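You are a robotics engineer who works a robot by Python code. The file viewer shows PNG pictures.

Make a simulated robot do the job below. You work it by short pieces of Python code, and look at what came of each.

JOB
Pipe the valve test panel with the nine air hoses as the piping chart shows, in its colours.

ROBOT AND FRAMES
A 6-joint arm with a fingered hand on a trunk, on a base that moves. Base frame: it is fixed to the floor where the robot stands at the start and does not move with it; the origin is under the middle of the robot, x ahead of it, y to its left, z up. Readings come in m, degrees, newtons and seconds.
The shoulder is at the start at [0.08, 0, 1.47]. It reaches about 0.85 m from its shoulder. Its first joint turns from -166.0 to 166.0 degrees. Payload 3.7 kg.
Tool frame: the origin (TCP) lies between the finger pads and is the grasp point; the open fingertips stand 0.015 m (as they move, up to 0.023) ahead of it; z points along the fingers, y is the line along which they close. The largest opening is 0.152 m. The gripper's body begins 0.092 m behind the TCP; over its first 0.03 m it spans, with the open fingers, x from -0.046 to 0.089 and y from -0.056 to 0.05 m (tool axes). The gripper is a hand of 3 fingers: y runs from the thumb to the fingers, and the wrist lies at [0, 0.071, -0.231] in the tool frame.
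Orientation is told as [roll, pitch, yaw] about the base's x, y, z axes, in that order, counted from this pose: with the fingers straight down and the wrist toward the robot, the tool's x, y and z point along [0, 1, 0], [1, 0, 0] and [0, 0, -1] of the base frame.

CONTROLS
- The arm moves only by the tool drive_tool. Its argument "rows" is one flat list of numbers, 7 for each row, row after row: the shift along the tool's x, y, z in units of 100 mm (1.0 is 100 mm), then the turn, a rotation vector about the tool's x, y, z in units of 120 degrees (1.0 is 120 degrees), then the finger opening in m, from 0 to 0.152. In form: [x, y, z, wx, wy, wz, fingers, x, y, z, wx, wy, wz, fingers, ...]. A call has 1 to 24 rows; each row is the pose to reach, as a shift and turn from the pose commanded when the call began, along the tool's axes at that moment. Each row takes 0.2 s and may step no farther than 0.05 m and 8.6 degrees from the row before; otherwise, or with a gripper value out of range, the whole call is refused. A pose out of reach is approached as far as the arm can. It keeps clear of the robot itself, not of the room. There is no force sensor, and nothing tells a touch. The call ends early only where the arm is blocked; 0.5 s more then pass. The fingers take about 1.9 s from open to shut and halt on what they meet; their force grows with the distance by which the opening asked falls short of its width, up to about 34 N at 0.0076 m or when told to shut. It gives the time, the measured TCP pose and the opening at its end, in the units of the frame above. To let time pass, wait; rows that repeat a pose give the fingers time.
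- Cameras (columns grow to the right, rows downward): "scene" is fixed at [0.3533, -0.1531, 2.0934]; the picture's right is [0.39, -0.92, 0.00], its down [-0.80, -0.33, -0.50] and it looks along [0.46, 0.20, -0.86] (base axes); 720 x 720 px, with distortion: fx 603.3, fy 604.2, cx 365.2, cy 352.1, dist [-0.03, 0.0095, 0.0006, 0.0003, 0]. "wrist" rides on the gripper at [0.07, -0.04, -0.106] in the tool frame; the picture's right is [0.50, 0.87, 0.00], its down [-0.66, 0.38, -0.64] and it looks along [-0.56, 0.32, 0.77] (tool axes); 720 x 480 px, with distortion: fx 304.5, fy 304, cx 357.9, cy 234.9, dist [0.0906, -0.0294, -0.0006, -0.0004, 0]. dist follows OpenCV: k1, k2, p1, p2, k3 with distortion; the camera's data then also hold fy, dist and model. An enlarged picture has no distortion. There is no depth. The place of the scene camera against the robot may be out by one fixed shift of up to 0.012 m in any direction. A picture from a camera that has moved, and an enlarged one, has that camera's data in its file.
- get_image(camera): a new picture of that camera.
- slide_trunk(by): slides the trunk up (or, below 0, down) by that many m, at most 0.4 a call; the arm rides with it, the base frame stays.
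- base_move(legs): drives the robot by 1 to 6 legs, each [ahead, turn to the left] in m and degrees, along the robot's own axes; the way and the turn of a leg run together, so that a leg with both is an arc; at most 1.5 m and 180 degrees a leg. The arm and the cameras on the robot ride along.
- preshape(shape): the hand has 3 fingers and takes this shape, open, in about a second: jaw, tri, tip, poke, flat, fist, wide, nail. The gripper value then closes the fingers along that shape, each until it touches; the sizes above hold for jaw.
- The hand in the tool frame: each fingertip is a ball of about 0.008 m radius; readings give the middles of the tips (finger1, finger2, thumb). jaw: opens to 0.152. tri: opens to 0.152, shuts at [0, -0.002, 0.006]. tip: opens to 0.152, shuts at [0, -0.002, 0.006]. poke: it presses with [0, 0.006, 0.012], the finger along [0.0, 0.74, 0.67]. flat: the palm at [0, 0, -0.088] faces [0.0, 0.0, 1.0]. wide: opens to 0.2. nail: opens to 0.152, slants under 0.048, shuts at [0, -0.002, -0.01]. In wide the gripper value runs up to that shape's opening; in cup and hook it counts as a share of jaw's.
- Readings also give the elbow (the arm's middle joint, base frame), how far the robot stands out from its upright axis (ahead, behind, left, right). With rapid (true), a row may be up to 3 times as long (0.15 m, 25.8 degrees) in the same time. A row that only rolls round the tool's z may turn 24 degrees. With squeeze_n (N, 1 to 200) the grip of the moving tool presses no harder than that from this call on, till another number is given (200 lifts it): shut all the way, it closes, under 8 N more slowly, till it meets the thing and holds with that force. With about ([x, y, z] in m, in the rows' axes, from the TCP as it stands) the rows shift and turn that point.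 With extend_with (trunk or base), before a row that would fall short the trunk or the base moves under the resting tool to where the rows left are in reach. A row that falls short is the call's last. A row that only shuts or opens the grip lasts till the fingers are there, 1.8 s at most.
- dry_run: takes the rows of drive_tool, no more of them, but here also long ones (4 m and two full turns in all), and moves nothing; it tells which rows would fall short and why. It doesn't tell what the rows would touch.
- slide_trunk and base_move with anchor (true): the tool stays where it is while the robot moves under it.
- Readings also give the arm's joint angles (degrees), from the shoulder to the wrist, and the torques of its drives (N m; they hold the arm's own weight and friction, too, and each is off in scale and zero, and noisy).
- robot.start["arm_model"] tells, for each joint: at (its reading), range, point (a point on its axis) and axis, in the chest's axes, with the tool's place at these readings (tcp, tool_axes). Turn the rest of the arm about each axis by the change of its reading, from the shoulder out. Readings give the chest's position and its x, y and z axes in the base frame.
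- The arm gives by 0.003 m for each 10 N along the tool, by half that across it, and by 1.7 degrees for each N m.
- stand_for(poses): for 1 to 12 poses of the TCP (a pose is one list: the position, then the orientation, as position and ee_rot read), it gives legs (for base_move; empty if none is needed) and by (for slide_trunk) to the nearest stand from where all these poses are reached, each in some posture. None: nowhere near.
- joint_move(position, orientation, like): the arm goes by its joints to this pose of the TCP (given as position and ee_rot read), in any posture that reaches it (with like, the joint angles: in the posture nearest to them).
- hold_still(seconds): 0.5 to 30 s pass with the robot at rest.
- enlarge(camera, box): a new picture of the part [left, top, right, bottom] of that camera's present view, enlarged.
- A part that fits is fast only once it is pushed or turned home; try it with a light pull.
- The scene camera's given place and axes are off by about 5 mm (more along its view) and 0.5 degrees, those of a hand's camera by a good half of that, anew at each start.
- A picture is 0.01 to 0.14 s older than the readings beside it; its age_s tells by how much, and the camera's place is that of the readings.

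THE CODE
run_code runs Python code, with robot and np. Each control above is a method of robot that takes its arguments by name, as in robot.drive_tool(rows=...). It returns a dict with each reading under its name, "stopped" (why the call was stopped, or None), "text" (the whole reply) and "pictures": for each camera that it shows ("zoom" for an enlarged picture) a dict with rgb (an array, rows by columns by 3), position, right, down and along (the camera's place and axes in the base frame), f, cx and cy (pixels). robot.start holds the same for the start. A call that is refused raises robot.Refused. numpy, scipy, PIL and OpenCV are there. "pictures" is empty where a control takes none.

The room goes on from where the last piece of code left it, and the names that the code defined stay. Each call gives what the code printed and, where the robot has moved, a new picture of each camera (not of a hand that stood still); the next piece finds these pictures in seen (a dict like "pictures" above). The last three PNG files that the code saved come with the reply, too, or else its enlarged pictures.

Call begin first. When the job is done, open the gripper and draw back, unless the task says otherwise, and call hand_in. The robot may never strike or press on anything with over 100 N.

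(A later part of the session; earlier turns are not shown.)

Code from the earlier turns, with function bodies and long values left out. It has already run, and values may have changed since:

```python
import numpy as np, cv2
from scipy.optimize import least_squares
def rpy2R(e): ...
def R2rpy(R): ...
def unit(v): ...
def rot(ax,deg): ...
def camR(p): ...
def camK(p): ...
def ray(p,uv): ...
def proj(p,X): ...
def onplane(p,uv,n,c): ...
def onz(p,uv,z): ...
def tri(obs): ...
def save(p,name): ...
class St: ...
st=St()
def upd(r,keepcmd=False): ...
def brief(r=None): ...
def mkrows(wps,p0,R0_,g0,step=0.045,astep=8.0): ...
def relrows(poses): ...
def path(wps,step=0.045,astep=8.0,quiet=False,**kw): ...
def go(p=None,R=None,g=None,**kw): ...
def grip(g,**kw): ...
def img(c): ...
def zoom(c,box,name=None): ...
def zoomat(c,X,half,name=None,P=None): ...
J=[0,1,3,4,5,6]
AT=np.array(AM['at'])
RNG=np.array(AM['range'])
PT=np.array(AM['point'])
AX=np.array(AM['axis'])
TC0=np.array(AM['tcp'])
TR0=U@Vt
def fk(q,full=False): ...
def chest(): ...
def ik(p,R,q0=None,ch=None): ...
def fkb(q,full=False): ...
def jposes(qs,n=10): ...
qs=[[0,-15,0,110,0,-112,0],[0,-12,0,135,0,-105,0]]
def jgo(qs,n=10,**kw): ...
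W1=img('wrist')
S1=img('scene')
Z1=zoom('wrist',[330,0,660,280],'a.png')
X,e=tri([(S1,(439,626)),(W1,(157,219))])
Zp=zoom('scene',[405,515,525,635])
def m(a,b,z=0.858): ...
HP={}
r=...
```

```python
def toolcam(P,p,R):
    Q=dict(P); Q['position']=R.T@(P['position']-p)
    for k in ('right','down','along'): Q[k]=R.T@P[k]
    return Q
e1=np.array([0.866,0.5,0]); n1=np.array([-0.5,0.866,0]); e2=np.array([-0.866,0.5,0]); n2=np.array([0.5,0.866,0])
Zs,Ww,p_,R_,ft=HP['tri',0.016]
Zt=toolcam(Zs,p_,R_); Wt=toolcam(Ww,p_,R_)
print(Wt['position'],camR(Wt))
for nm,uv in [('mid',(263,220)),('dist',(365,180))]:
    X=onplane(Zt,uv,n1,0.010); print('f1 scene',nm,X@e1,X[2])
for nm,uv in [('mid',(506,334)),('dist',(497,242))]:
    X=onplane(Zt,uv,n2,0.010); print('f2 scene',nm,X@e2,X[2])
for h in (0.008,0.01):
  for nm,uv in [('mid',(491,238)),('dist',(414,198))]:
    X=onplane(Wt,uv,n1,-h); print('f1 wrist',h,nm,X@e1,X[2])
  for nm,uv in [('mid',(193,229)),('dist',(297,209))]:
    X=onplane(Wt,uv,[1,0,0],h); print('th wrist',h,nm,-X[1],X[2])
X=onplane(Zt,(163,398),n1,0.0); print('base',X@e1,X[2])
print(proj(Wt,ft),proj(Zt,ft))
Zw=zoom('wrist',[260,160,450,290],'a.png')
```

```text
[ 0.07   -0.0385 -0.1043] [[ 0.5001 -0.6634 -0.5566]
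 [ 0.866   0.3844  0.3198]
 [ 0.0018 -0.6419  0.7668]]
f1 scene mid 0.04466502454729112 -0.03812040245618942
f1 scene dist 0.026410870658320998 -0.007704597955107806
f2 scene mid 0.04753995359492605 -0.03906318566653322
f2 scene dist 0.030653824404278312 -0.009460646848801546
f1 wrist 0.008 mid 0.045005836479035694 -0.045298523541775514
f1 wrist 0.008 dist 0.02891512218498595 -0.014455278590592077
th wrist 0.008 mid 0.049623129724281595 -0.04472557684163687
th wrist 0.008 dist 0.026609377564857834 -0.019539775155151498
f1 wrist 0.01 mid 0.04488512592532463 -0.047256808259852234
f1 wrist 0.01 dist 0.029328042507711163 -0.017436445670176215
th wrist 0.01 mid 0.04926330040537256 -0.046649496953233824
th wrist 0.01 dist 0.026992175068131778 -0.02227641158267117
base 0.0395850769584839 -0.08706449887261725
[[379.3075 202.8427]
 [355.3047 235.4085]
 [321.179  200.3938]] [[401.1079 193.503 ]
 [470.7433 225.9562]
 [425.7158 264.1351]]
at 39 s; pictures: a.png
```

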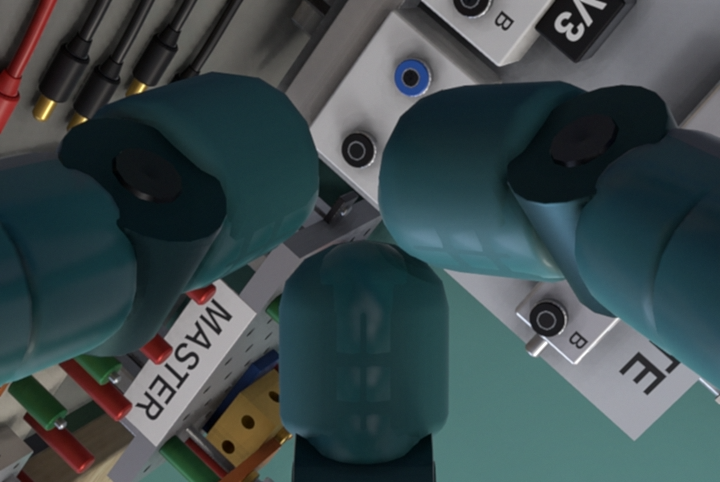

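```python
Zpan=zoom('scene',[295,250,575,480]); Zh=zoom('scene',[200,340,540,660])
up_px={'AIR':(58,239),'CA':(136,279),'CB':(194,310),'SA':(256,340),'SB':(316,372),'LA':(380,404),'LB':(447,436),'GA':(513,469),'GB':(581,504)}
lo_px={'P':(70,329),'1A':(141,366),'1B':(195,394),'2A':(250,423),'2B':(305,453),'3A':(363,482),'3B':(421,513),'4A':(481,544),'4B':(542,577)}
PORT={}
for k,uv in up_px.items(): PORT[k]=onz(Zpan,uv,1.086)
for k,uv in lo_px.items(): PORT[k]=onz(Zpan,uv,0.945)
A=np.array(list(PORT.values())); c=np.polyfit(A[:,1],A[:,0],1); yawP=-np.degrees(np.arctan(c[0])); print(yawP)
Nn=rot([0,0,1],yawP)@[1,0,0]; Ll=rot([0,0,1],yawP)@[0,1,0]; UP=np.array([0,0,1.])
def pf(X): X=np.array(X); return np.array([X@Nn,X@Ll,X[...,2]]).T
for k in PORT: print(k,PORT[k],pf(PORT[k]))
Lp=[(54,340),(63,301),(97,281),(106,243),(139,225),(147,188),(178,170),(185,137),(257,85)]
Rp=[(509,626),(512,578),(546,551),(548,507),(580,481),(581,438),(613,414),(613,374),(661,352)]
for a,b in zip(Lp,Rp):
    A_=onz(Zh,a,0.858);B_=onz(Zh,b,0.858); print(pf(A_),pf(B_),np.linalg.norm(A_-B_))
for uv in [(14,357),(243,48),(535,716),(604,484),(700,288),(645,524),(594,597)]: print('tab',pf(onz(Zh,uv,0.85)))
print(onz(Zp,(130,580),0.858),m((137,592),(112,632)) )
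```

```text
-7.871946528262137
AIR [0.932  0.1933 1.086 ] [0.8967 0.3191 1.086 ]
CA [0.9218 0.1224 1.086 ] [0.8964 0.2475 1.086 ]
CB [0.9134 0.0706 1.086 ] [0.8951 0.1951 1.086 ]
SA [0.9072 0.0176 1.086 ] [0.8962 0.1417 1.086 ]
SB [ 0.8989 -0.0334  1.086 ] [0.895 0.09  1.086]
LA [ 0.892  -0.0859  1.086 ] [0.8954 0.037  1.086 ]
LB [ 0.8861 -0.1392  1.086 ] [ 0.8968 -0.0166  1.086 ]
GA [ 0.8793 -0.1909  1.086 ] [ 0.8971 -0.0687  1.086 ]
GB [ 0.8716 -0.2431  1.086 ] [ 0.8967 -0.1214  1.086 ]
P [0.933  0.1929 0.945 ] [0.8977 0.3189 0.945 ]
1A [0.9233 0.1222 0.945 ] [0.8979 0.2475 0.945 ]
1B [0.9163 0.0697 0.945 ] [0.8981 0.1945 0.945 ]
2A [0.9088 0.0172 0.945 ] [0.8979 0.1415 0.945 ]
2B [ 0.9007 -0.0345  0.945 ] [0.8969 0.0891 0.945 ]
3A [ 0.8945 -0.0871  0.945 ] [0.898  0.0362 0.945 ]
3B [ 0.8868 -0.1392  0.945 ] [ 0.8975 -0.0164  0.945 ]
4A [ 0.8798 -0.1915  0.945 ] [ 0.8978 -0.0692  0.945 ]
4B [ 0.8717 -0.244   0.945 ] [ 0.8969 -0.1223  0.945 ]
[0.5511 0.3458 0.858 ] [ 0.5497 -0.1622  0.858 ] 0.5079825306998391
[0.588  0.3625 0.858 ] [ 0.5866 -0.1464  0.858 ] 0.5089559310379475
[0.6226 0.3455 0.858 ] [ 0.6231 -0.1628  0.858 ] 0.5083369099925362
[0.6606 0.3621 0.858 ] [ 0.6587 -0.1473  0.858 ] 0.509408295962952
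[0.6944 0.3443 0.858 ] [ 0.6951 -0.1629  0.858 ] 0.5071884972236763
[0.733  0.3614 0.858 ] [ 0.7316 -0.1466  0.858 ] 0.5080424410160512
[0.7671 0.345  0.858 ] [ 0.768  -0.1634  0.858 ] 0.5084524471472631
[0.8033 0.3608 0.858 ] [ 0.8036 -0.1471  0.858 ] 0.5079037648086185
[0.8971 0.3284 0.858 ] [ 0.8478 -0.1788  0.858 ] 0.509568315819389
tab [0.5182 0.3724 0.85  ]
tab [0.9327 0.3708 0.85  ]
tab [ 0.4986 -0.2146  0.85  ]
tab [ 0.7063 -0.184   0.85  ]
tab [ 0.9327 -0.1868  0.85  ]
tab [ 0.693  -0.2321  0.85  ]
tab [ 0.6116 -0.218   0.85  ]
[ 0.5363 -0.2027  0.858 ] 14.49708218077948
at 39 s; pictures: 059_zoom.png, 060_zoom.png
```

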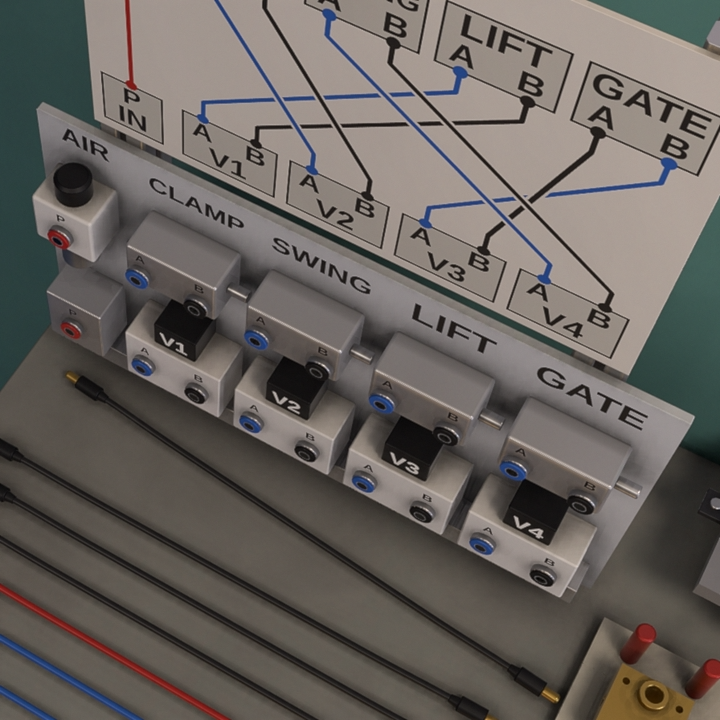

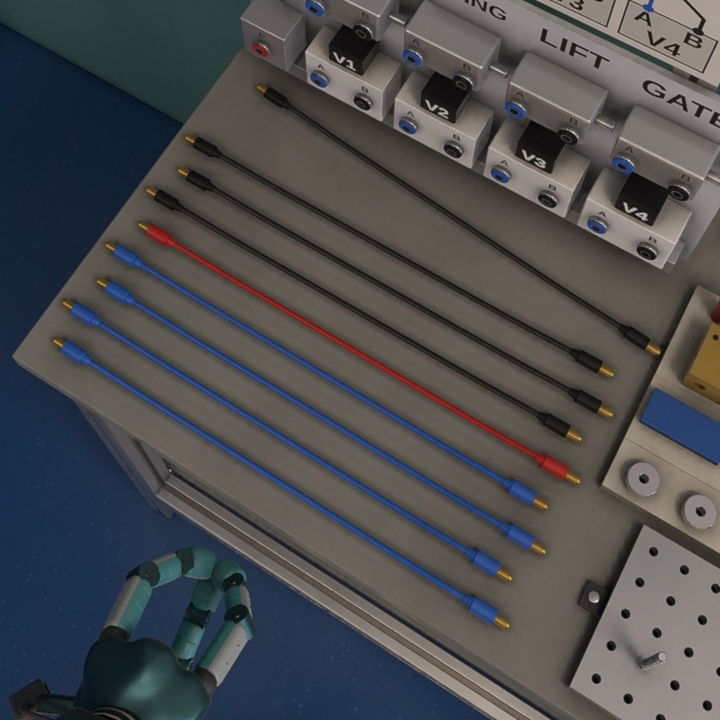

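```python
lib4 = r'''
WC=PT[5]; WT=TR0.T@(WC-TC0)
_u=PT[3]-PT[1]; _f=WC-PT[3]; L1=np.linalg.norm(_u); L2=np.linalg.norm(_f)
A1=np.arctan2(_u[2],_u[0]); A2=np.arctan2(_f[2],_f[0])
def Ry_(a): c,s=np.cos(a),np.sin(a); return np.array([[c,0,-s],[0,1,0],[s,0,c]])   # about -y
def Rz_(a): c,s=np.cos(a),np.sin(a); return np.array([[c,-s,0],[s,c,0],[0,0,1]])
B5=np.arctan2(AX[4][2],AX[4][0]); B7=np.arctan2(AX[6][2],AX[6][0])
def aik(p,R,ch=None):
    """all solutions (q, margin in deg)"""
    cp,cR=ch or chest(); pl=cR.T@(np.array(p)-cp); Rl=cR.T@R
    w=pl+Rl@WT-PT[1]; az=np.arctan2(w[1],w[0]); r=np.hypot(w[0],w[1]); D=np.hypot(r,w[2])
    c=(D*D-L1*L1-L2*L2)/(2*L1*L2)
    if abs(c)>1: return []
    b=np.arccos(c); a1=np.arctan2(w[2],r)-np.arctan2(L2*np.sin(b),L1+L2*np.cos(b))
    d2=a1-A1; d4=b-(A2-A1)
    Rw=(Rz_(az)@Ry_(d2+d4)).T@Rl@TR0.T
    M=Ry_(B5).T@Rw@Ry_(B7)   # = Rx(d5) Ry_(beta) Rx(d7)
    out=[]
    for s in (-1,1):
        be=s*np.arccos(np.clip(M[0,0],-1,1))
        d5=np.arctan2(-s*M[1,0],s*M[2,0]); d7=np.arctan2(-s*M[0,1],-s*M[0,2])
        q=AT+np.degrees([-az,d2,0,d4,d5,be-(B7-B5),d7])
        out.append((q,np.minimum(q-RNG[:,0],RNG[:,1]-q)[J].min()))
    return out
def gR(a,phi,th,roll=0):
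    """tool rotation for plug direction a, leading azimuth phi, tilt th; roll about the plug axis"""
    f,t=np.radians(phi),np.radians(th)
    at=np.array([np.sin(t)*np.cos(f),np.sin(t)*np.sin(f),np.cos(t)]); ut=np.array([np.cos(t)*np.cos(f),np.cos(t)*np.sin(f),-np.sin(t)])
    a=unit(a); u=unit(np.array([0,0,1.])-a*a[2]); u=rot(a,roll)@u
    return np.array([a,u,np.cross(a,u)]).T@np.array([at,ut,np.cross(at,ut)])
'''
open('lib4.py','w').write(lib4); exec(lib4)
qq=np.array([20,10,0,80,-50,-60,100.]); print(aik(*fkb(qq)))
def PW(n,l,z): return Nn*n+Ll*l+UP*z
def best(p,R,bn,bl,hs=np.arange(1.05,1.48,0.03)):
    b=(-99,0)
    for h in hs:
        for q,mg in aik(p,R,(PW(bn,bl,h),rot(UP,yawP))):
            if q[5]<10 and mg>b[0]: b=(mg,h,q)
    return b
for th in (45,60):
  for phi in range(0,360,30):
    s=''
    for (n,l,z,a) in [(0.55,0.33,0.857,Ll),(0.8,0.33,0.857,Ll),(0.55,-0.13,0.857,-Ll),(0.85,-0.14,0.857,-Ll),(0.88,0.32,0.945,Nn),(0.88,0.1,0.945,Nn),(0.88,-0.12,0.945,Nn),(0.88,0.1,1.086,Nn)]:
        b=best(PW(n,l,z),gR(a,phi,th),0.17,0.08); s+=f' {b[0]:4.0f}@{b[1]:.2f}'+(f'({b[2][6]:4.0f})' if len(b)>2 else '(    )')
    print(th,phi,s)
```

```text
[(array([ 20.0091,   9.9979,   0.    ,  80.0072, -49.9838, -60.0122,  99.9872]), np.float64(54.987799430710886)), (array([ 20.0091,   9.9979,   0.    ,  80.0072, 130.0162,  60.0079, -80.0128]), np.float64(-5.00789799211735))]
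45 0    13@1.47( -10)  -99@0.00(    )   20@1.29( 152)   22@1.05( 150)   61@1.35(  84)   52@1.41(  54)   34@1.35(  37)   41@1.47(  68)
45 30    14@1.47( -28)  -99@0.00(    )   48@1.44( 124)   44@1.20( 128)   47@1.38(  60)   45@1.44(  33)   28@1.35(  16)   25@1.47(  48)
45 60    21@1.47( -47)    2@1.14( -52)   52@1.47(  94)   35@1.20( 102)   34@1.35(  44)   37@1.44(  18)   24@1.35(  -2)   14@1.47(  26)
45 90    34@1.47( -66)   26@1.26( -76)   32@1.47(  73)  -99@0.00(    )   27@1.35(  25)   35@1.44(   2)   32@1.38( -21)   11@1.47(   2)
45 120    53@1.47( -86)   40@1.29( -99)   18@1.47(  53)  -99@0.00(    )   23@1.32(   6)   37@1.44( -13)   36@1.38( -39)   14@1.47( -22)
45 150    59@1.47(-113)   48@1.26(-124)   10@1.47(  33)  -99@0.00(    )   21@1.29( -18)   42@1.44( -28)   47@1.38( -58)   23@1.47( -44)
45 180    26@1.29(-143)   29@1.05(-143)    8@1.47(  13)  -99@0.00(    )   30@1.32( -34)   49@1.41( -50)   59@1.35( -81)   38@1.47( -64)
45 210    55@1.47( 117)   39@1.32( 133)   10@1.47(  -7)  -99@0.00(    )   43@1.32( -58)   63@1.38( -73)   66@1.35(-106)   58@1.47( -84)
45 240    54@1.44(  93)   48@1.23( 118)   16@1.47( -30)  -99@0.00(    )   60@1.29( -89)   70@1.38( -95)   37@1.41( -32)   61@1.47(-111)
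45 270    34@1.47(  57)   29@1.20(  87)   27@1.47( -57)   20@1.05( -95)   58@1.32(-114)   42@1.41(-130)   61@1.35( 111)   -0@1.47(-172)
45 300    21@1.47(  31)   10@1.11(  70)   46@1.44( -93)   42@1.11(-128)   44@1.41( -95)   71@1.38( 101)   63@1.32(  88)   54@1.47( 118)
45 330    16@1.47(   8)  -99@0.00(    )   56@1.47(-116)   28@1.26(-133)   61@1.35( 111)   67@1.38(  78)   47@1.35(  58)   61@1.47(  89)
60 0     9@1.47(   9)  -99@0.00(    )   25@1.32( 146)   19@1.05( 153)   49@1.32(  94)   44@1.41(  65)   25@1.29(  53)   31@1.47(  78)
60 30     8@1.47( -14)  -99@0.00(    )   57@1.47( 109)   45@1.23( 127)   34@1.32(  67)   29@1.41(  41)   10@1.20(  32)   18@1.47(  53)
60 60    12@1.47( -36)  -99@0.00(    )   40@1.47(  84)   33@1.20(  99)   19@1.23(  47)   24@1.38(  23)  -99@0.00(    )   11@1.47(  27)
60 90    23@1.47( -57)   17@1.23( -71)   22@1.47(  63)  -99@0.00(    )  -99@0.00(    )   14@1.35(   2)  -99@0.00(    )    9@1.47(   2)
60 120    39@1.47( -77)   35@1.29( -94)   10@1.47(  41)  -99@0.00(    )  -99@0.00(    )   18@1.38( -18)   20@1.29( -43)   10@1.47( -23)
60 150    60@1.47(-100)   51@1.32(-121)    5@1.47(  18)  -99@0.00(    )  -99@0.00(    )   26@1.38( -42)   36@1.35( -63)   16@1.47( -49)
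60 180    34@1.35(-138)   24@1.05(-148)    5@1.47(  -5)  -99@0.00(    )   19@1.20( -55)   42@1.41( -61)   49@1.35( -88)   29@1.47( -74)
60 210    21@1.47( 151)   28@1.35( 144)   10@1.47( -29)  -99@0.00(    )   36@1.29( -74)   54@1.41( -85)   56@1.38(-113)   47@1.47( -99)
60 240    65@1.47( 105)   48@1.26( 124)   20@1.47( -52)  -99@0.00(    )   53@1.29(-105)   56@1.41(-116)   11@1.44(-161)   41@1.47(-131)
60 270    43@1.47(  77)   32@1.23(  94)   37@1.47( -76)   24@1.05(-104)   46@1.38(-122)    8@1.47(-164)   46@1.41( 122)   -4@1.47(-176)
60 300    26@1.47(  54)   11@1.14(  74)   57@1.47(-102)   43@1.17(-127)   10@1.44(  12)   55@1.44( 113)   57@1.32( 107)   36@1.47( 136)
60 330    15@1.47(  31)  -99@0.00(    )   30@1.47(-142)   30@1.29(-142)   51@1.35( 121)   56@1.38(  95)   40@1.32(  77)   49@1.47( 103)
at 39 s; pictures: none, as the robot has not moved
```

```python
upd(robot.preshape(shape='jaw'),True); st.g=0.152
def base_to(n,l,head=None):
    x,y,h=st.r['robot x, y, heading']; T=PW(n,l,0); d=T[:2]-[x,y]; D=np.linalg.norm(d)
    hd=np.degrees(np.arctan2(d[1],d[0])); head=yawP if head is None else head
    t=(hd-h+180)%360-180
    if abs(t)>90: t=(t+360)%360-180; D=-D
    legs=[[0,float(t)],[float(D),0],[0,float((head-h-t+180)%360-180)]]
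    print(legs); r=robot.base_move(legs=legs); upd(r); print(r['text']); return r
r=base_to(0.17,0.08)
```

```text
[[0, 16.914942409117828], [0.18714647992234235, 0], [0, -24.88688893737998]]
clock: 44.1
position: [0.6074, -0.0119, 1.0606]
ee_rot: [-0.7, -58.2, -7.9]
grip_width: 0.1519
shape: jaw
fingertips: [[0.0734, 0.0421, 0.0059], [-0.0736, 0.0418, 0.0062], [0.0006, -0.084, 0.0066]]
joint angles: [0.0, -12.4, 0.0, 135.2, -0.3, -104.6, -0.1]
joint torques: [-0.06, 3.49, -0.28, 4.46, 0.01, 0.38, 0.01]
elbow: [0.2142, 0.0462, 1.1264]
trunk travel left (down, up): [-0.831, 0.009]
robot x, y, heading: [0.1755, 0.052, -8.5]
stands out: [0.478, 0.268, 0.304, 0.304]
chest position: [0.1761, 0.0535, 1.4707]
chest axes: [[0.9896, -0.1439, 0.0003], [0.1439, 0.9896, -0.0001], [-0.0003, 0.0001, 1.0]]
at 44 s; pictures: scene, wrist
```

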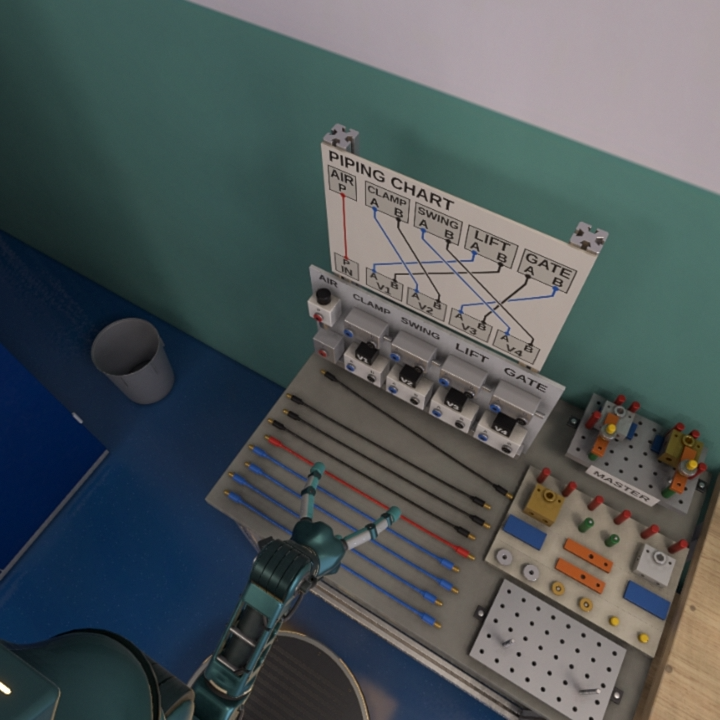

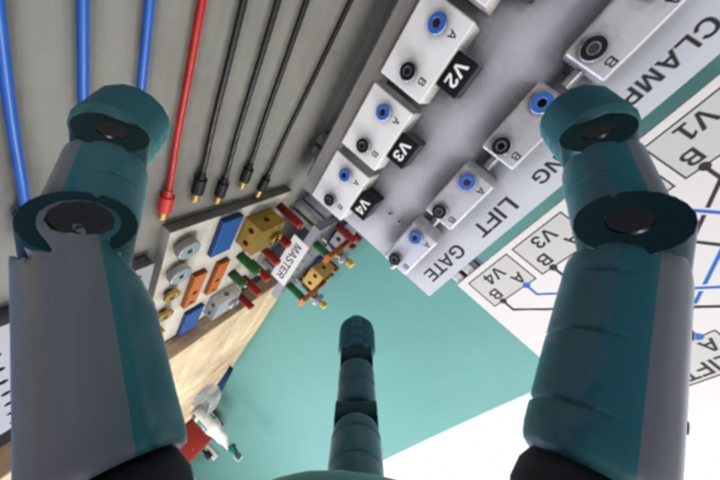

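```python
lib5 = r'''
def chk(wps,ch=None,verbose=True):
    poses=mkrows(wps,st.cp,st.cR,st.g,0.02,4); q=st.q.copy(); mm=99; jump=0; ez=9
    for p,R,g in poses:
        s=aik(p,R,ch)
        if not s: print('unreach',pf(p)); return False
        q1,mg=min(s,key=lambda t:np.abs(t[0]-q).sum()); jump=max(jump,np.abs(q1-q).max()); q=q1; mm=min(mm,mg)
    if verbose or mm<2 or jump>25: print('margin %.1f jump %.1f'%(mm,jump),np.round(q))
    return mm>1 and jump<30
def spath(wps,**kw):
    if chk(wps,verbose=False): return path(wps,**kw)
    raise RuntimeError('path not feasible')
def sgo(p=None,R=None,g=None,**kw): return spath([(p,R,g)],**kw)
def settle(t=0.5): 
    r=robot.hold_still(seconds=t); upd(r,True); return r
'''
open('lib5.py','w').write(lib5); exec(lib5)
Rg=gR(-Ll,30,50)
sgo(PW(0.56,-0.13,0.97),Rg); settle(); brief(); print((st.p-st.cp)*1000)
OBS=[]
W=img('wrist'); print(proj(W,PW(0.5497,-0.136,0.857)))
Za=zoomat('wrist',PW(0.56,-0.136,0.857),70,'a.png')
```

```text
t 47.9 p [ 0.5396 -0.205   0.9706] rpy [36.0, -18.5, -164.0] w 0.1519 q [17.9, -4.7, 0.0, 111.7, -3.5, -69.5, 119.6] stop None
  err [2.6818 0.4723 0.6   ] mm 0.25 deg
t 48.4 p [ 0.5397 -0.2042  0.9706] rpy [36.0, -18.7, -163.8] w 0.1519 q [17.8, -4.7, 0.0, 111.7, -3.5, -69.6, 119.5] stop None
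[2.7818 1.2723 0.6   ]
[290.612  191.1332]
at 48 s; pictures: scene, wrist, a.png
```

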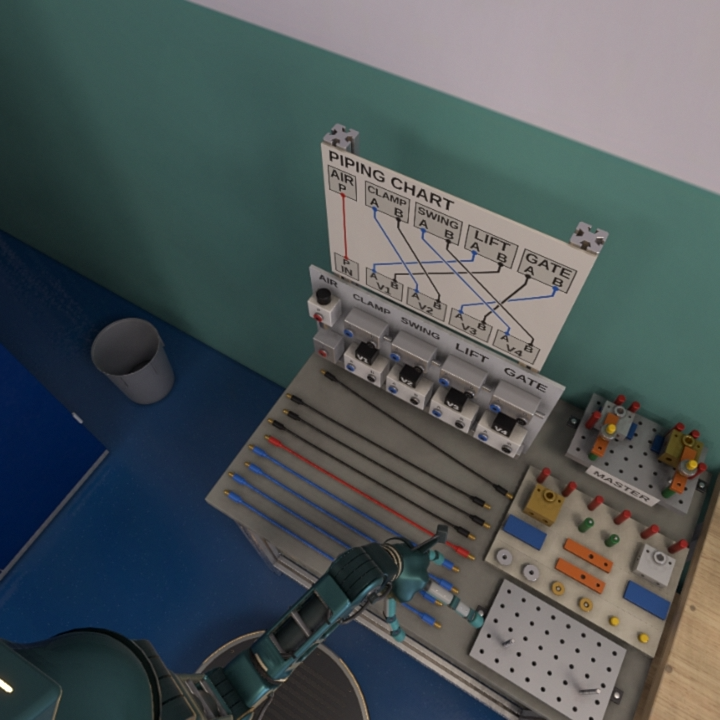

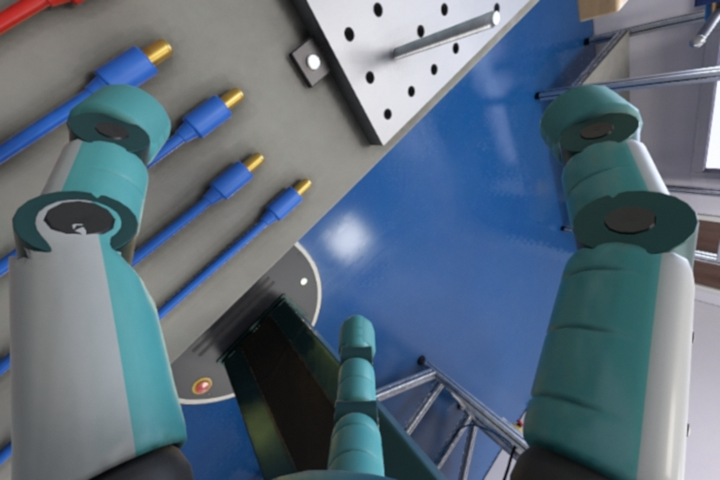

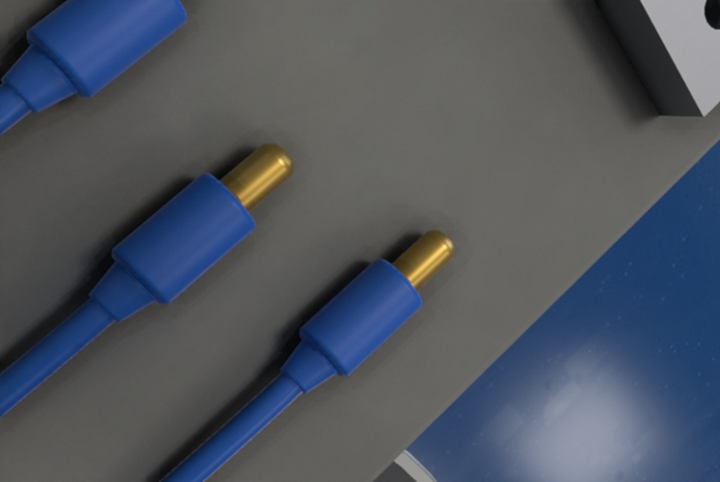

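```python
lib6 = r'''
from scipy.ndimage import map_coordinates, gaussian_filter
from scipy.spatial import ConvexHull
DIM=dict(lb=0.015,rb=0.004,lB=0.022,rB=0.007,lc=0.008,rc0=0.005,rc1=0.0036,ch=0.003)
def frame(a):
    a=unit(a); u=unit(np.cross(a,[0.3,0.2,0.93])); return a,u,np.cross(a,u)
def parts(D):
    c=D['ch']; rb=D['rb']; e=0.0005
    br=[(c*(1-np.cos(t)),rb-c+c*np.sin(t)) for t in np.linspace(0,np.pi/2,5)]+[(D['lb'],rb)]
    s0=D['lb']; s1=s0+D['lB']
    bo=[(s0,D['rB']-e),(s0+e,D['rB']),(s1-e,D['rB']),(s1,D['rB']-e)]
    co=[(s1,D['rc0']),(s1+D['lc'],D['rc1'])]
    return [br,bo,co]
_t=np.linspace(0,2*np.pi,48,endpoint=False)
def mpts(D):
    return [np.array([(s,r*np.cos(t),r*np.sin(t)) for s,r in pr for t in _t]) for pr in parts(D)]
def toW(M,T,a):
    a,u,v=frame(a); return T-M[:,:1]*a+M[:,1:2]*u+M[:,2:3]*v
def cscore(rgb,c):
    I=gaussian_filter(rgb.astype(float),(0.7,0.7,0)); R,G,B=I[...,0],I[...,1],I[...,2]
    if c=='blue': s=(B-np.maximum(R,G))/(B+12)/0.35
    elif c=='red': s=(R-np.maximum(B,G))/(R+12)/0.5
    elif c=='brass': s=np.minimum((R-B)/(R+12)/0.45,(G-B)/(G+12)/0.3); s=np.where(G<0.45*R,0,s)
    else:
        mx=I.max(2); teal=(np.minimum(G,B)-R)/(mx+8)
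        s=np.clip((75-mx)/35,0,1)*np.clip((0.3-np.abs(teal))/0.15,0,1)
    return np.clip(s,0,1)
def samples(P,T,a,D,spacing=5):
    Ms=mpts(D); hulls=[]
    for M in Ms:
        uv=proj(P,toW(M,T,a)); h=ConvexHull(uv); hulls.append((uv,h))
    front=(P['position']-T)@a>-0.015
    out=[]
    for k,(uv,h) in enumerate(hulls):
        vs=h.vertices; acc=0
        for i,j in zip(vs,np.roll(vs,-1)):
            d=uv[j]-uv[i]; L=np.linalg.norm(d)
            if L<1e-6: continue
            nrm=np.array([d[1],-d[0]])/L
            while acc<L:
                w=acc/L; pt=uv[i]+d*w; acc+=spacing
                ins=[(hh.equations[:,:2]@pt+hh.equations[:,2]).max()<3 for _,hh in hulls]
                if k==0 and ins[1]: continue
                if k==1 and (ins[2] or (ins[0] and front)): continue
                if k==2 and (ins[1] or Ms[2][i][0]==Ms[2][j][0]): continue
                out.append((k,i,j,w,pt[0],pt[1],nrm[0],nrm[1]))
            acc-=L
    return np.array(out)
def spts(S,D):
    Ms=mpts(D); off=np.cumsum([0]+[len(m) for m in Ms])[:-1]; A=np.vstack(Ms); k=S[:,0].astype(int)
    return A[off[k]+S[:,1].astype(int)]*(1-S[:,3:4])+A[off[k]+S[:,2].astype(int)]*S[:,3:4]
def findedges(P,S,maps,rng,thr=0.45):
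    t=np.arange(-rng-4,rng+4.01,0.5); ok=np.zeros(len(S),bool); E=np.zeros((len(S),2)); H,W=maps[0].shape
    ker=np.r_[np.ones(6),np.zeros(3),-np.ones(6)]/6
    for i,s in enumerate(S):
        xs=s[4]+t*s[6]; ys=s[5]+t*s[7]
        if xs.min()<0 or ys.min()<0 or xs.max()>W-1 or ys.max()>H-1: continue
        pr=map_coordinates(maps[min(int(s[0]),1)],[ys,xs],order=1)
        sc=np.correlate(pr,ker,'valid'); tt=t[7:-7]
        j=np.argmax(sc*(1-0.4*(tt/rng)**2))
        if sc[j]>thr and 0<j<len(sc)-1:
            lo=max(0,j-5); w=np.clip(sc[lo:j+6]-0.7*sc[j],0,None); t0=(w*tt[lo:j+6]).sum()/w.sum()
            ok[i]=True; E[i]=s[4:6]+t0*s[6:8]
    return ok,E
def fitplug(Ps,T,a,col,rngs=(30,18,10,6,4,3),free=(),prior=None,D=None,verbose=True,wts=None,masks=None):
    D=dict(D or DIM); T=np.array(T,float); a=unit(a)
    maps=[(cscore(P['rgb'],'brass'),cscore(P['rgb'],col)) for P in Ps]
    for rg in rngs:
        dat=[]
        for vi,(P,mp) in enumerate(zip(Ps,maps)):
            sc=P['f']/np.linalg.norm(T-P['position'])/7000
            S=samples(P,T,a,D); ok,E=findedges(P,S,mp,max(2.5,rg*sc))
            if masks is not None and masks[vi] is not None:
                ok&=~masks[vi][np.clip(E[:,1].astype(int),0,masks[vi].shape[0]-1),np.clip(E[:,0].astype(int),0,masks[vi].shape[1]-1)]
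            dat.append((P,S[ok],E[ok],S,1 if wts is None else wts[vi]))
        a0,u,v=frame(a)
        def un(x):
            D2=dict(D)
            for i,k in enumerate(free): D2[k]=D[k]+x[5+i]*1e-3
            a2=unit(a0+u*x[3]*0.03+v*x[4]*0.03)
            return T-0.02*a0+x[:3]*1e-3+0.02*a2,a2,D2
        def f(x):
            T2,a2,D2=un(x); r=[w*((np.atleast_2d(proj(P,toW(spts(S,D2),T2,a2)))-E)*S[:,6:8]).sum(1) for P,S,E,_,w in dat if len(S)]
            r.append(x*0.05)
            if prior: r.append(np.atleast_1d(prior(T2,a2)))
            return np.concatenate(r)
        s=least_squares(f,np.zeros(5+len(free)),loss='soft_l1' if rg>8 else 'cauchy',f_scale=max(0.7,rg/6))
        T,a,D=un(s.x)
    st.fitdat=dat
    if verbose: print('fit n',[(len(d[1]),len(d[3])) for d in dat],'med res %.2f'%np.median(np.abs(s.fun)),{k:round(D[k]*1e3,2) for k in free})
    return T,a,D
def overlay(P,T,a,name=None,D=None,extra=(),E=None):
    im=P['rgb'].copy()
    for M in mpts(D or DIM):
        uv=proj(P,toW(M,T,a)); h=ConvexHull(uv)
        cv2.polylines(im,[np.round(uv[h.vertices]*16).astype(np.int32)],True,(255,255,0),1,cv2.LINE_AA,4)
    for X in extra:
        u,v=proj(P,X); cv2.drawMarker(im,(int(round(u)),int(round(v))),(255,0,255),cv2.MARKER_CROSS,12,1)
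    if E is not None:
        for u,v in E: cv2.circle(im,(int(round(u)),int(round(v))),1,(0,255,0),-1)
    if name: save(im,name)
    return im
'''
open('lib6.py','w').write(lib6); exec(lib6)
Tg=onz(Za,(449,236),0.857); print(pf(Tg))
Z1=zoomat('wrist',Tg+Ll*0.022,40)
T,a,D=fitplug([Z1],Tg,-Ll,'blue',free=('lb','rb','lB','lc','rc0','rc1','ch'))
print(pf(T),pf(a)); overlay(Z1,T,a,'a.png',D,E=st.fitdat[0][2])
T,a,D=fitplug([Zp],onz(Zp,(216,670),0.857),-Ll,'blue',free=('lb','rb','lB','rB','lc'),prior=lambda T,a:[(T[2]-0.857)*1e4,a[2]*300])
print(pf(T),pf(a)); overlay(Zp,T,a,'b.png',D,E=st.fitdat[0][2])
```

```text
[ 0.5457 -0.1533  0.857 ]
fit n [(63, 3825)] med res 0.09 {'lb': np.float64(3.59), 'rb': np.float64(3.9), 'lB': np.float64(28.78), 'lc': np.float64(589.35), 'rc0': np.float64(5.12), 'rc1': np.float64(117.1), 'ch': np.float64(2.99)}
[ 0.5473 -0.1515  0.861 ] [-0.0132 -0.9997 -0.0217]
fit n [(75, 75)] med res 0.08 {'lb': np.float64(14.37), 'rb': np.float64(4.18), 'lB': np.float64(24.02), 'rB': np.float64(7.08), 'lc': np.float64(9.6)}
[ 0.5497 -0.1625  0.857 ] [-0.0071 -1.     -0.    ]
at 48 s; pictures: a.png, b.png
```

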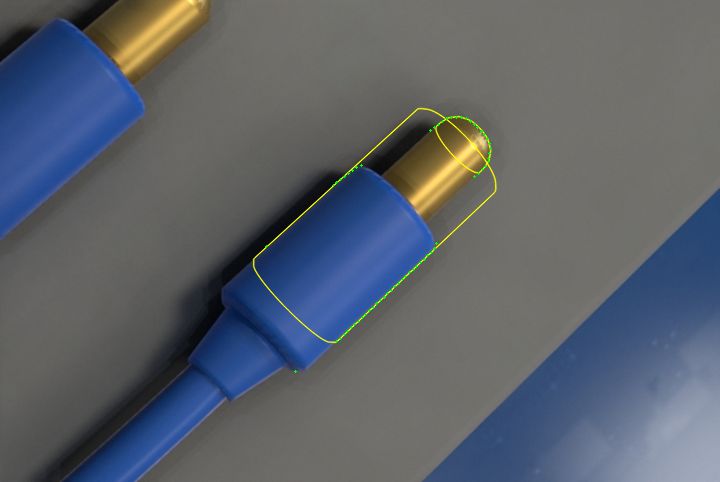

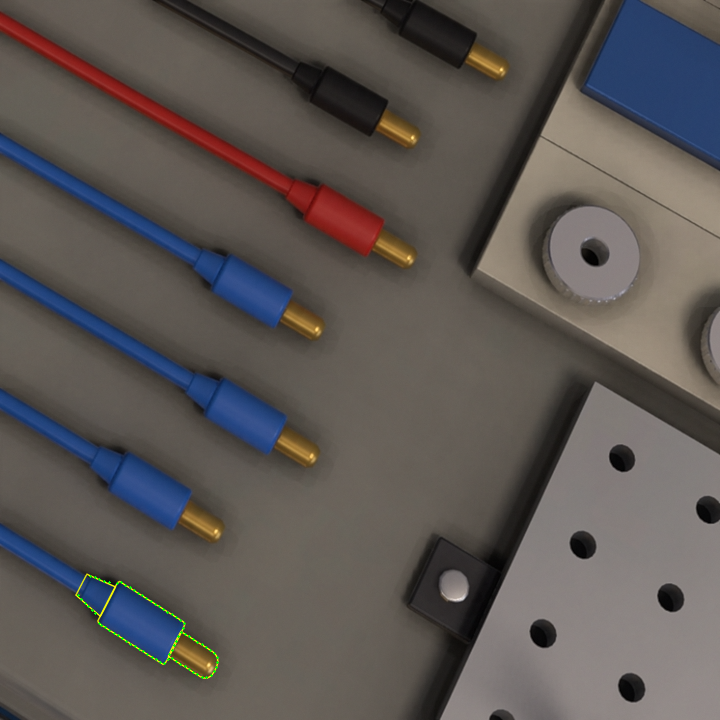

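```python
DIM.update(lb=0.0144,lB=0.024,lc=0.0095,rb=0.004)
T,a,D=fitplug([Z1],Tg,-Ll,'blue',rngs=(60,40,25,15,10,6,4))
T,a,D=fitplug([Z1],T,a,'blue',rngs=(8,6,4,3),free=('lb','rb','lB','lc','rc0','rc1','ch'))
print(pf(T),pf(a)); overlay(Z1,T,a,'a.png',D,E=st.fitdat[0][2])
PL0=(Z1,st.p.copy(),st.R.copy(),st.cp.copy(),st.cR.copy())
sgo(PW(0.62,-0.1,1.0),gR(unit(Nn-Ll),30,45))
sgo(PW(0.78,-0.04,1.0),gR(Nn,30,35)); settle()
W=img('wrist'); print({k:np.round(proj(W,X)) for k,X in PORT.items()})
Zb=zoomat('wrist',PORT['4A'],50,'b.png')
```

```text
fit n [(145, 184)] med res 0.52 {}
fit n [(166, 203)] med res 0.20 {'lb': np.float64(14.18), 'rb': np.float64(3.9), 'lB': np.float64(23.32), 'lc': np.float64(15.2), 'rc0': np.float64(5.02), 'rc1': np.float64(2.51), 'ch': np.float64(3.01)}
[ 0.548  -0.151   0.8628] [-0.0058 -1.      0.0013]
t 50.0 p [ 0.601  -0.1821  1.0008] rpy [40.9, -20.6, -120.4] w 0.1519 q [27.1, -4.9, 0.0, 115.9, 26.4, -80.8, 66.3] stop None
  err [0.5384 1.8726 0.8   ] mm 0.29 deg
t 52.1 p [ 0.7679 -0.1448  0.9997] rpy [51.0, -24.1, -79.4] w 0.1519 q [25.4, 18.5, 0.0, 79.7, 44.2, -86.9, 19.1] stop None
  err [ 0.7286  1.6515 -0.3   ] mm 0.16 deg
{'AIR': array([ -1733., -11412.]), 'CA': array([ -22769., -282371.]), 'CB': array([ 1.1118e+07, -9.1842e+08]), 'SA': array([-60163., 415356.]), 'SB': array([-316., 2314.]), 'LA': array([ 639., -234.]), 'LB': array([675., -61.]), 'GA': array([669.,  80.]), 'GB': array([664., 174.]), 'P': array([2416786., 5104247.]), '1A': array([ 7291., 16485.]), '1B': array([409., 371.]), '2A': array([ 192., -283.]), '2B': array([ 265., -150.]), '3A': array([329., -19.]), '3B': array([372.,  72.]), '4A': array([404., 139.]), '4B': array([429., 190.])}
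at 53 s; pictures: scene, wrist, a.png, b.png
```

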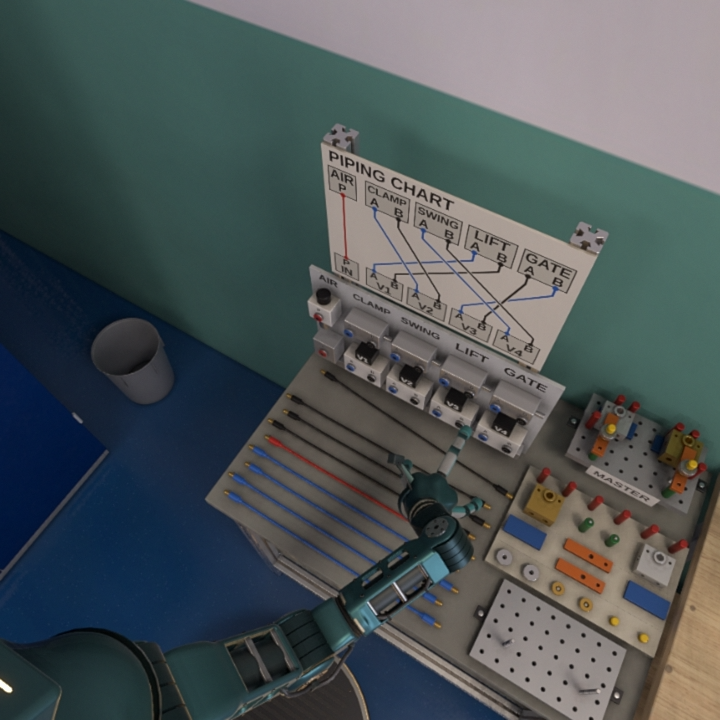

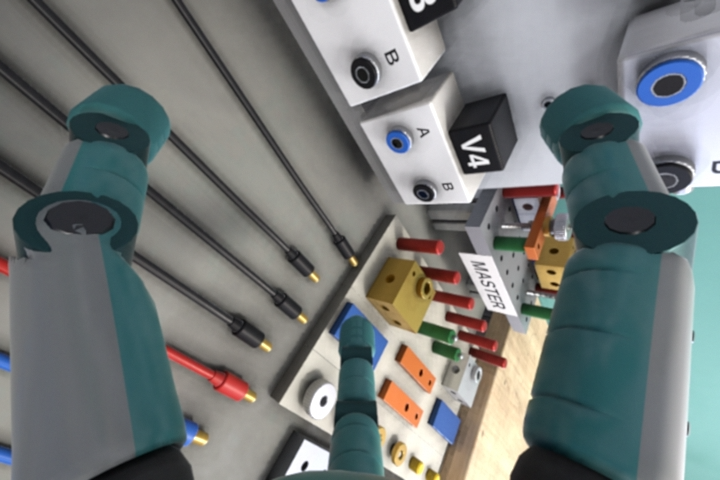

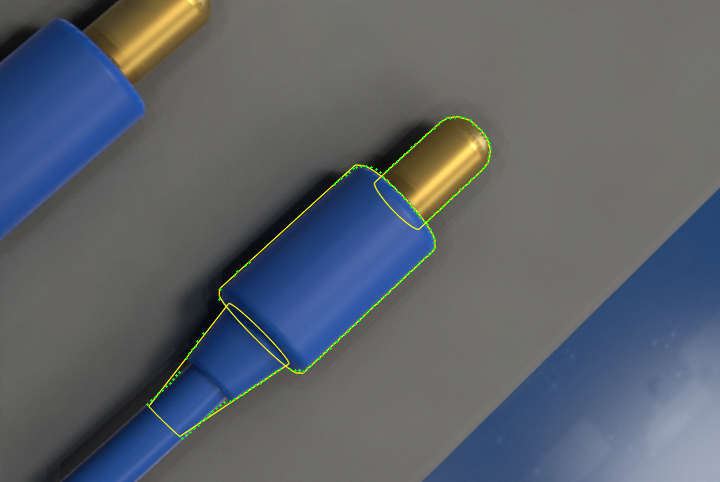

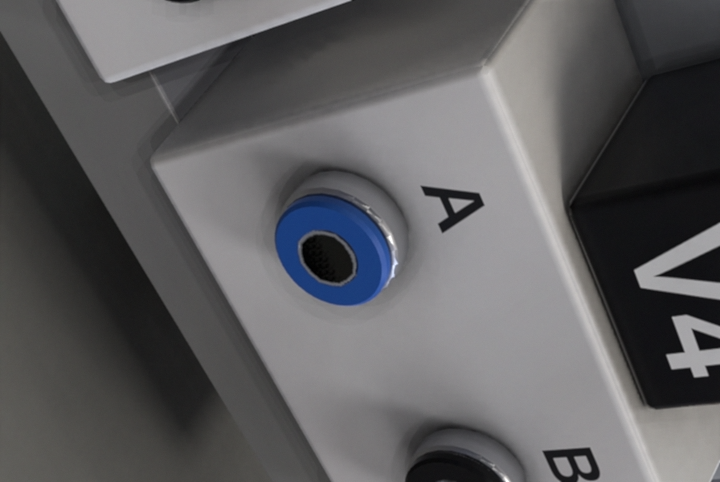

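```python
lib7 = r'''
DIM.update(lb=0.0145,lB=0.024,lc=0.009,rb=0.004,rc0=0.0051,rc1=0.0037)
def ortho(P,X,half=0.016,res=0.0001):
    g=np.arange(-half,half+res/2,res); A,B=np.meshgrid(g,g)
    pts=X-Ll*A.reshape(-1,1)-UP*B.reshape(-1,1)
    Xc=(pts-P['position'])@camR(P)
    if np.any(P.get('dist',0)): uv=proj(P,pts)
    else: uv=Xc[:,:2]/Xc[:,2:]*P['f']+[P['cx'],P['cy']]
    return cv2.remap(P['rgb'],uv[:,0].reshape(A.shape).astype(np.float32),uv[:,1].reshape(A.shape).astype(np.float32),cv2.INTER_CUBIC),g
_ang=np.linspace(0,2*np.pi,48,endpoint=False)
def findport(P,X,srch=0.010,dbg=False):
    O,g=ortho(P,X,srch+0.007); G=np.log(gaussian_filter(O.astype(np.float32).min(2),1.2)+25); c=len(g)//2
    best=(-9,)
    Gs=G.astype(np.float32); n=int(srch/1e-4); 
    def sh(r,t,x0,x1,y0,y1,s):
        dx=int(round(r*np.cos(t))); dy=int(round(r*np.sin(t))); return Gs[y0+dy:y1+dy:s,x0+dx:x1+dx:s]
    for r in (43,45,47,49,51):
        acc=0
        for t in _ang:
            a=sh(r,t,c-n,c+n,c-n,c+n,2); i=sh(r-8,t,c-n,c+n,c-n,c+n,2); o=sh(r+8,t,c-n,c+n,c-n,c+n,2)
            acc=acc+np.clip(np.minimum(a-i,a-o),-0.1,0.25)
        acc/=len(_ang); j=np.unravel_index(np.argmax(acc),acc.shape)
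        if acc[j]>best[0]: best=(acc[j],c-n+2*j[1],c-n+2*j[0],r)
    sc,x,y,r=best
    for it in range(2):
        pts=[]; rr=np.arange(r-7,r+7.1,0.25)
        for t in _ang:
            pr=map_coordinates(G,[y+rr*np.sin(t),x+rr*np.cos(t)],order=1); j=np.argmax(pr)
            if pr[j]-max(pr[0],pr[-1])>0.08:
                w=np.clip(pr-0.5*(pr[j]+max(pr[0],pr[-1])),0,None); r1=(w*rr).sum()/w.sum(); pts.append((x+r1*np.cos(t),y+r1*np.sin(t)))
        if len(pts)<20: return None,0,0,O
        pts=np.array(pts); s=least_squares(lambda v:np.hypot(pts[:,0]-v[0],pts[:,1]-v[1])-v[2],[x,y,r],loss='cauchy',f_scale=0.7); x,y,r=s.x
    Xn=X-Ll*(x-c)*1e-4-UP*(y-c)*1e-4
    if dbg: O=O.copy(); cv2.circle(O,(int(x*16),int(y*16)),int(r*16),(255,255,0),1,cv2.LINE_AA,4)
    return Xn,float(sc),r/10,O
def inview(W,X,mg=20):
    Xc=(X-W['position'])@camR(W)
    if Xc[2]<0.02 or np.hypot(Xc[0],Xc[1])/Xc[2]>1.3: return False
    u,v=proj(W,X); H,Wd=W['rgb'].shape[:2]
    return mg<u<Wd-mg and mg<v<H-mg
def montage(ims,name,cols=6,size=120):
    ims=[cv2.resize(i,(size,size),interpolation=cv2.INTER_AREA) for i in ims]
    while len(ims)%cols: ims.append(np.zeros_like(ims[0]))
    save(np.vstack([np.hstack(ims[i:i+cols]) for i in range(0,len(ims),cols)]),name)
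def seeports(cam,keys=None,srch=0.010,fix=None,minsc=0.1):
    W=img(cam); out={}; ims=[]
    Wf=fix(W) if fix else W
    for k in (keys or PORT):
        X=PORT[k]
        if not inview(Wf,X): continue
        if unit(X-Wf['position'])@Nn<0.3: continue
        half=max(W['rgb'].shape[0]/12,0.022/np.linalg.norm(X-Wf['position'])*W['f'])
        Z=zoomat(cam,X,half,P=Wf); Zf=fix(Z) if fix else Z
        Xn,sc,r,O=findport(Zf,X,srch,True)
        if Xn is not None and sc>minsc:
            o=camR(Zf).T@(Xn-Zf['position']); out[k]=dict(n=o[:2]/o[2],X=Xn,sc=sc,r=r); 
            cv2.putText(O,k,(5,40),0,1.4,(0,255,0),3); ims.append(O)
    return W,out,ims
'''
open('lib7.py','w').write(lib7); exec(lib7)
VIEWS=[]
def addview():
    settle(); W,o,ims=seeports('wrist'); VIEWS.append(dict(W={k:v for k,v in W.items() if k!='rgb'},o=o,p=st.p.copy(),R=st.R.copy(),cp=st.cp.copy(),cR=st.cR.copy(),q=st.q.copy()))
    print({k:(np.round(pf(v['X']-PORT[k])[1:]*1000,1).tolist(),round(v['sc'],2),round(v['r'],2)) for k,v in o.items()}); return ims
ims=addview()
Ssc,osc,ims2=seeports('scene',srch=0.005,minsc=0.02)
print({k:(np.round(pf(v['X']-PORT[k])[1:]*1000,1).tolist(),round(v['sc'],2),round(v['r'],2)) for k,v in osc.items()})
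montage(ims+ims2,'a.png')
```

```text
{'GA': ([-2.8, -0.1], 0.25, np.float64(5.11)), 'GB': ([-5.3, -0.0], 0.11, np.float64(5.16)), '3B': ([1.2, -8.6], 0.25, np.float64(5.11)), '4A': ([-2.8, -8.9], 0.25, np.float64(5.14)), '4B': ([-4.8, -8.2], 0.25, np.float64(5.14))}
{'AIR': ([1.4, -4.1], 0.25, np.float64(4.89)), 'CA': ([0.9, -3.5], 0.24, np.float64(4.89)), 'CB': ([0.4, -1.3], 0.25, np.float64(4.86)), 'SA': ([1.1, -3.6], 0.25, np.float64(4.89)), 'SB': ([0.1, -1.4], 0.25, np.float64(4.85)), 'LA': ([-0.1, -2.2], 0.25, np.float64(4.86)), 'LB': ([1.5, -5.0], 0.22, np.float64(4.88)), 'GB': ([0.2, -5.3], 0.1, np.float64(4.86)), '2B': ([0.7, -5.2], 0.13, np.float64(4.86))}
at 53 s; pictures: scene, wrist, a.png
```

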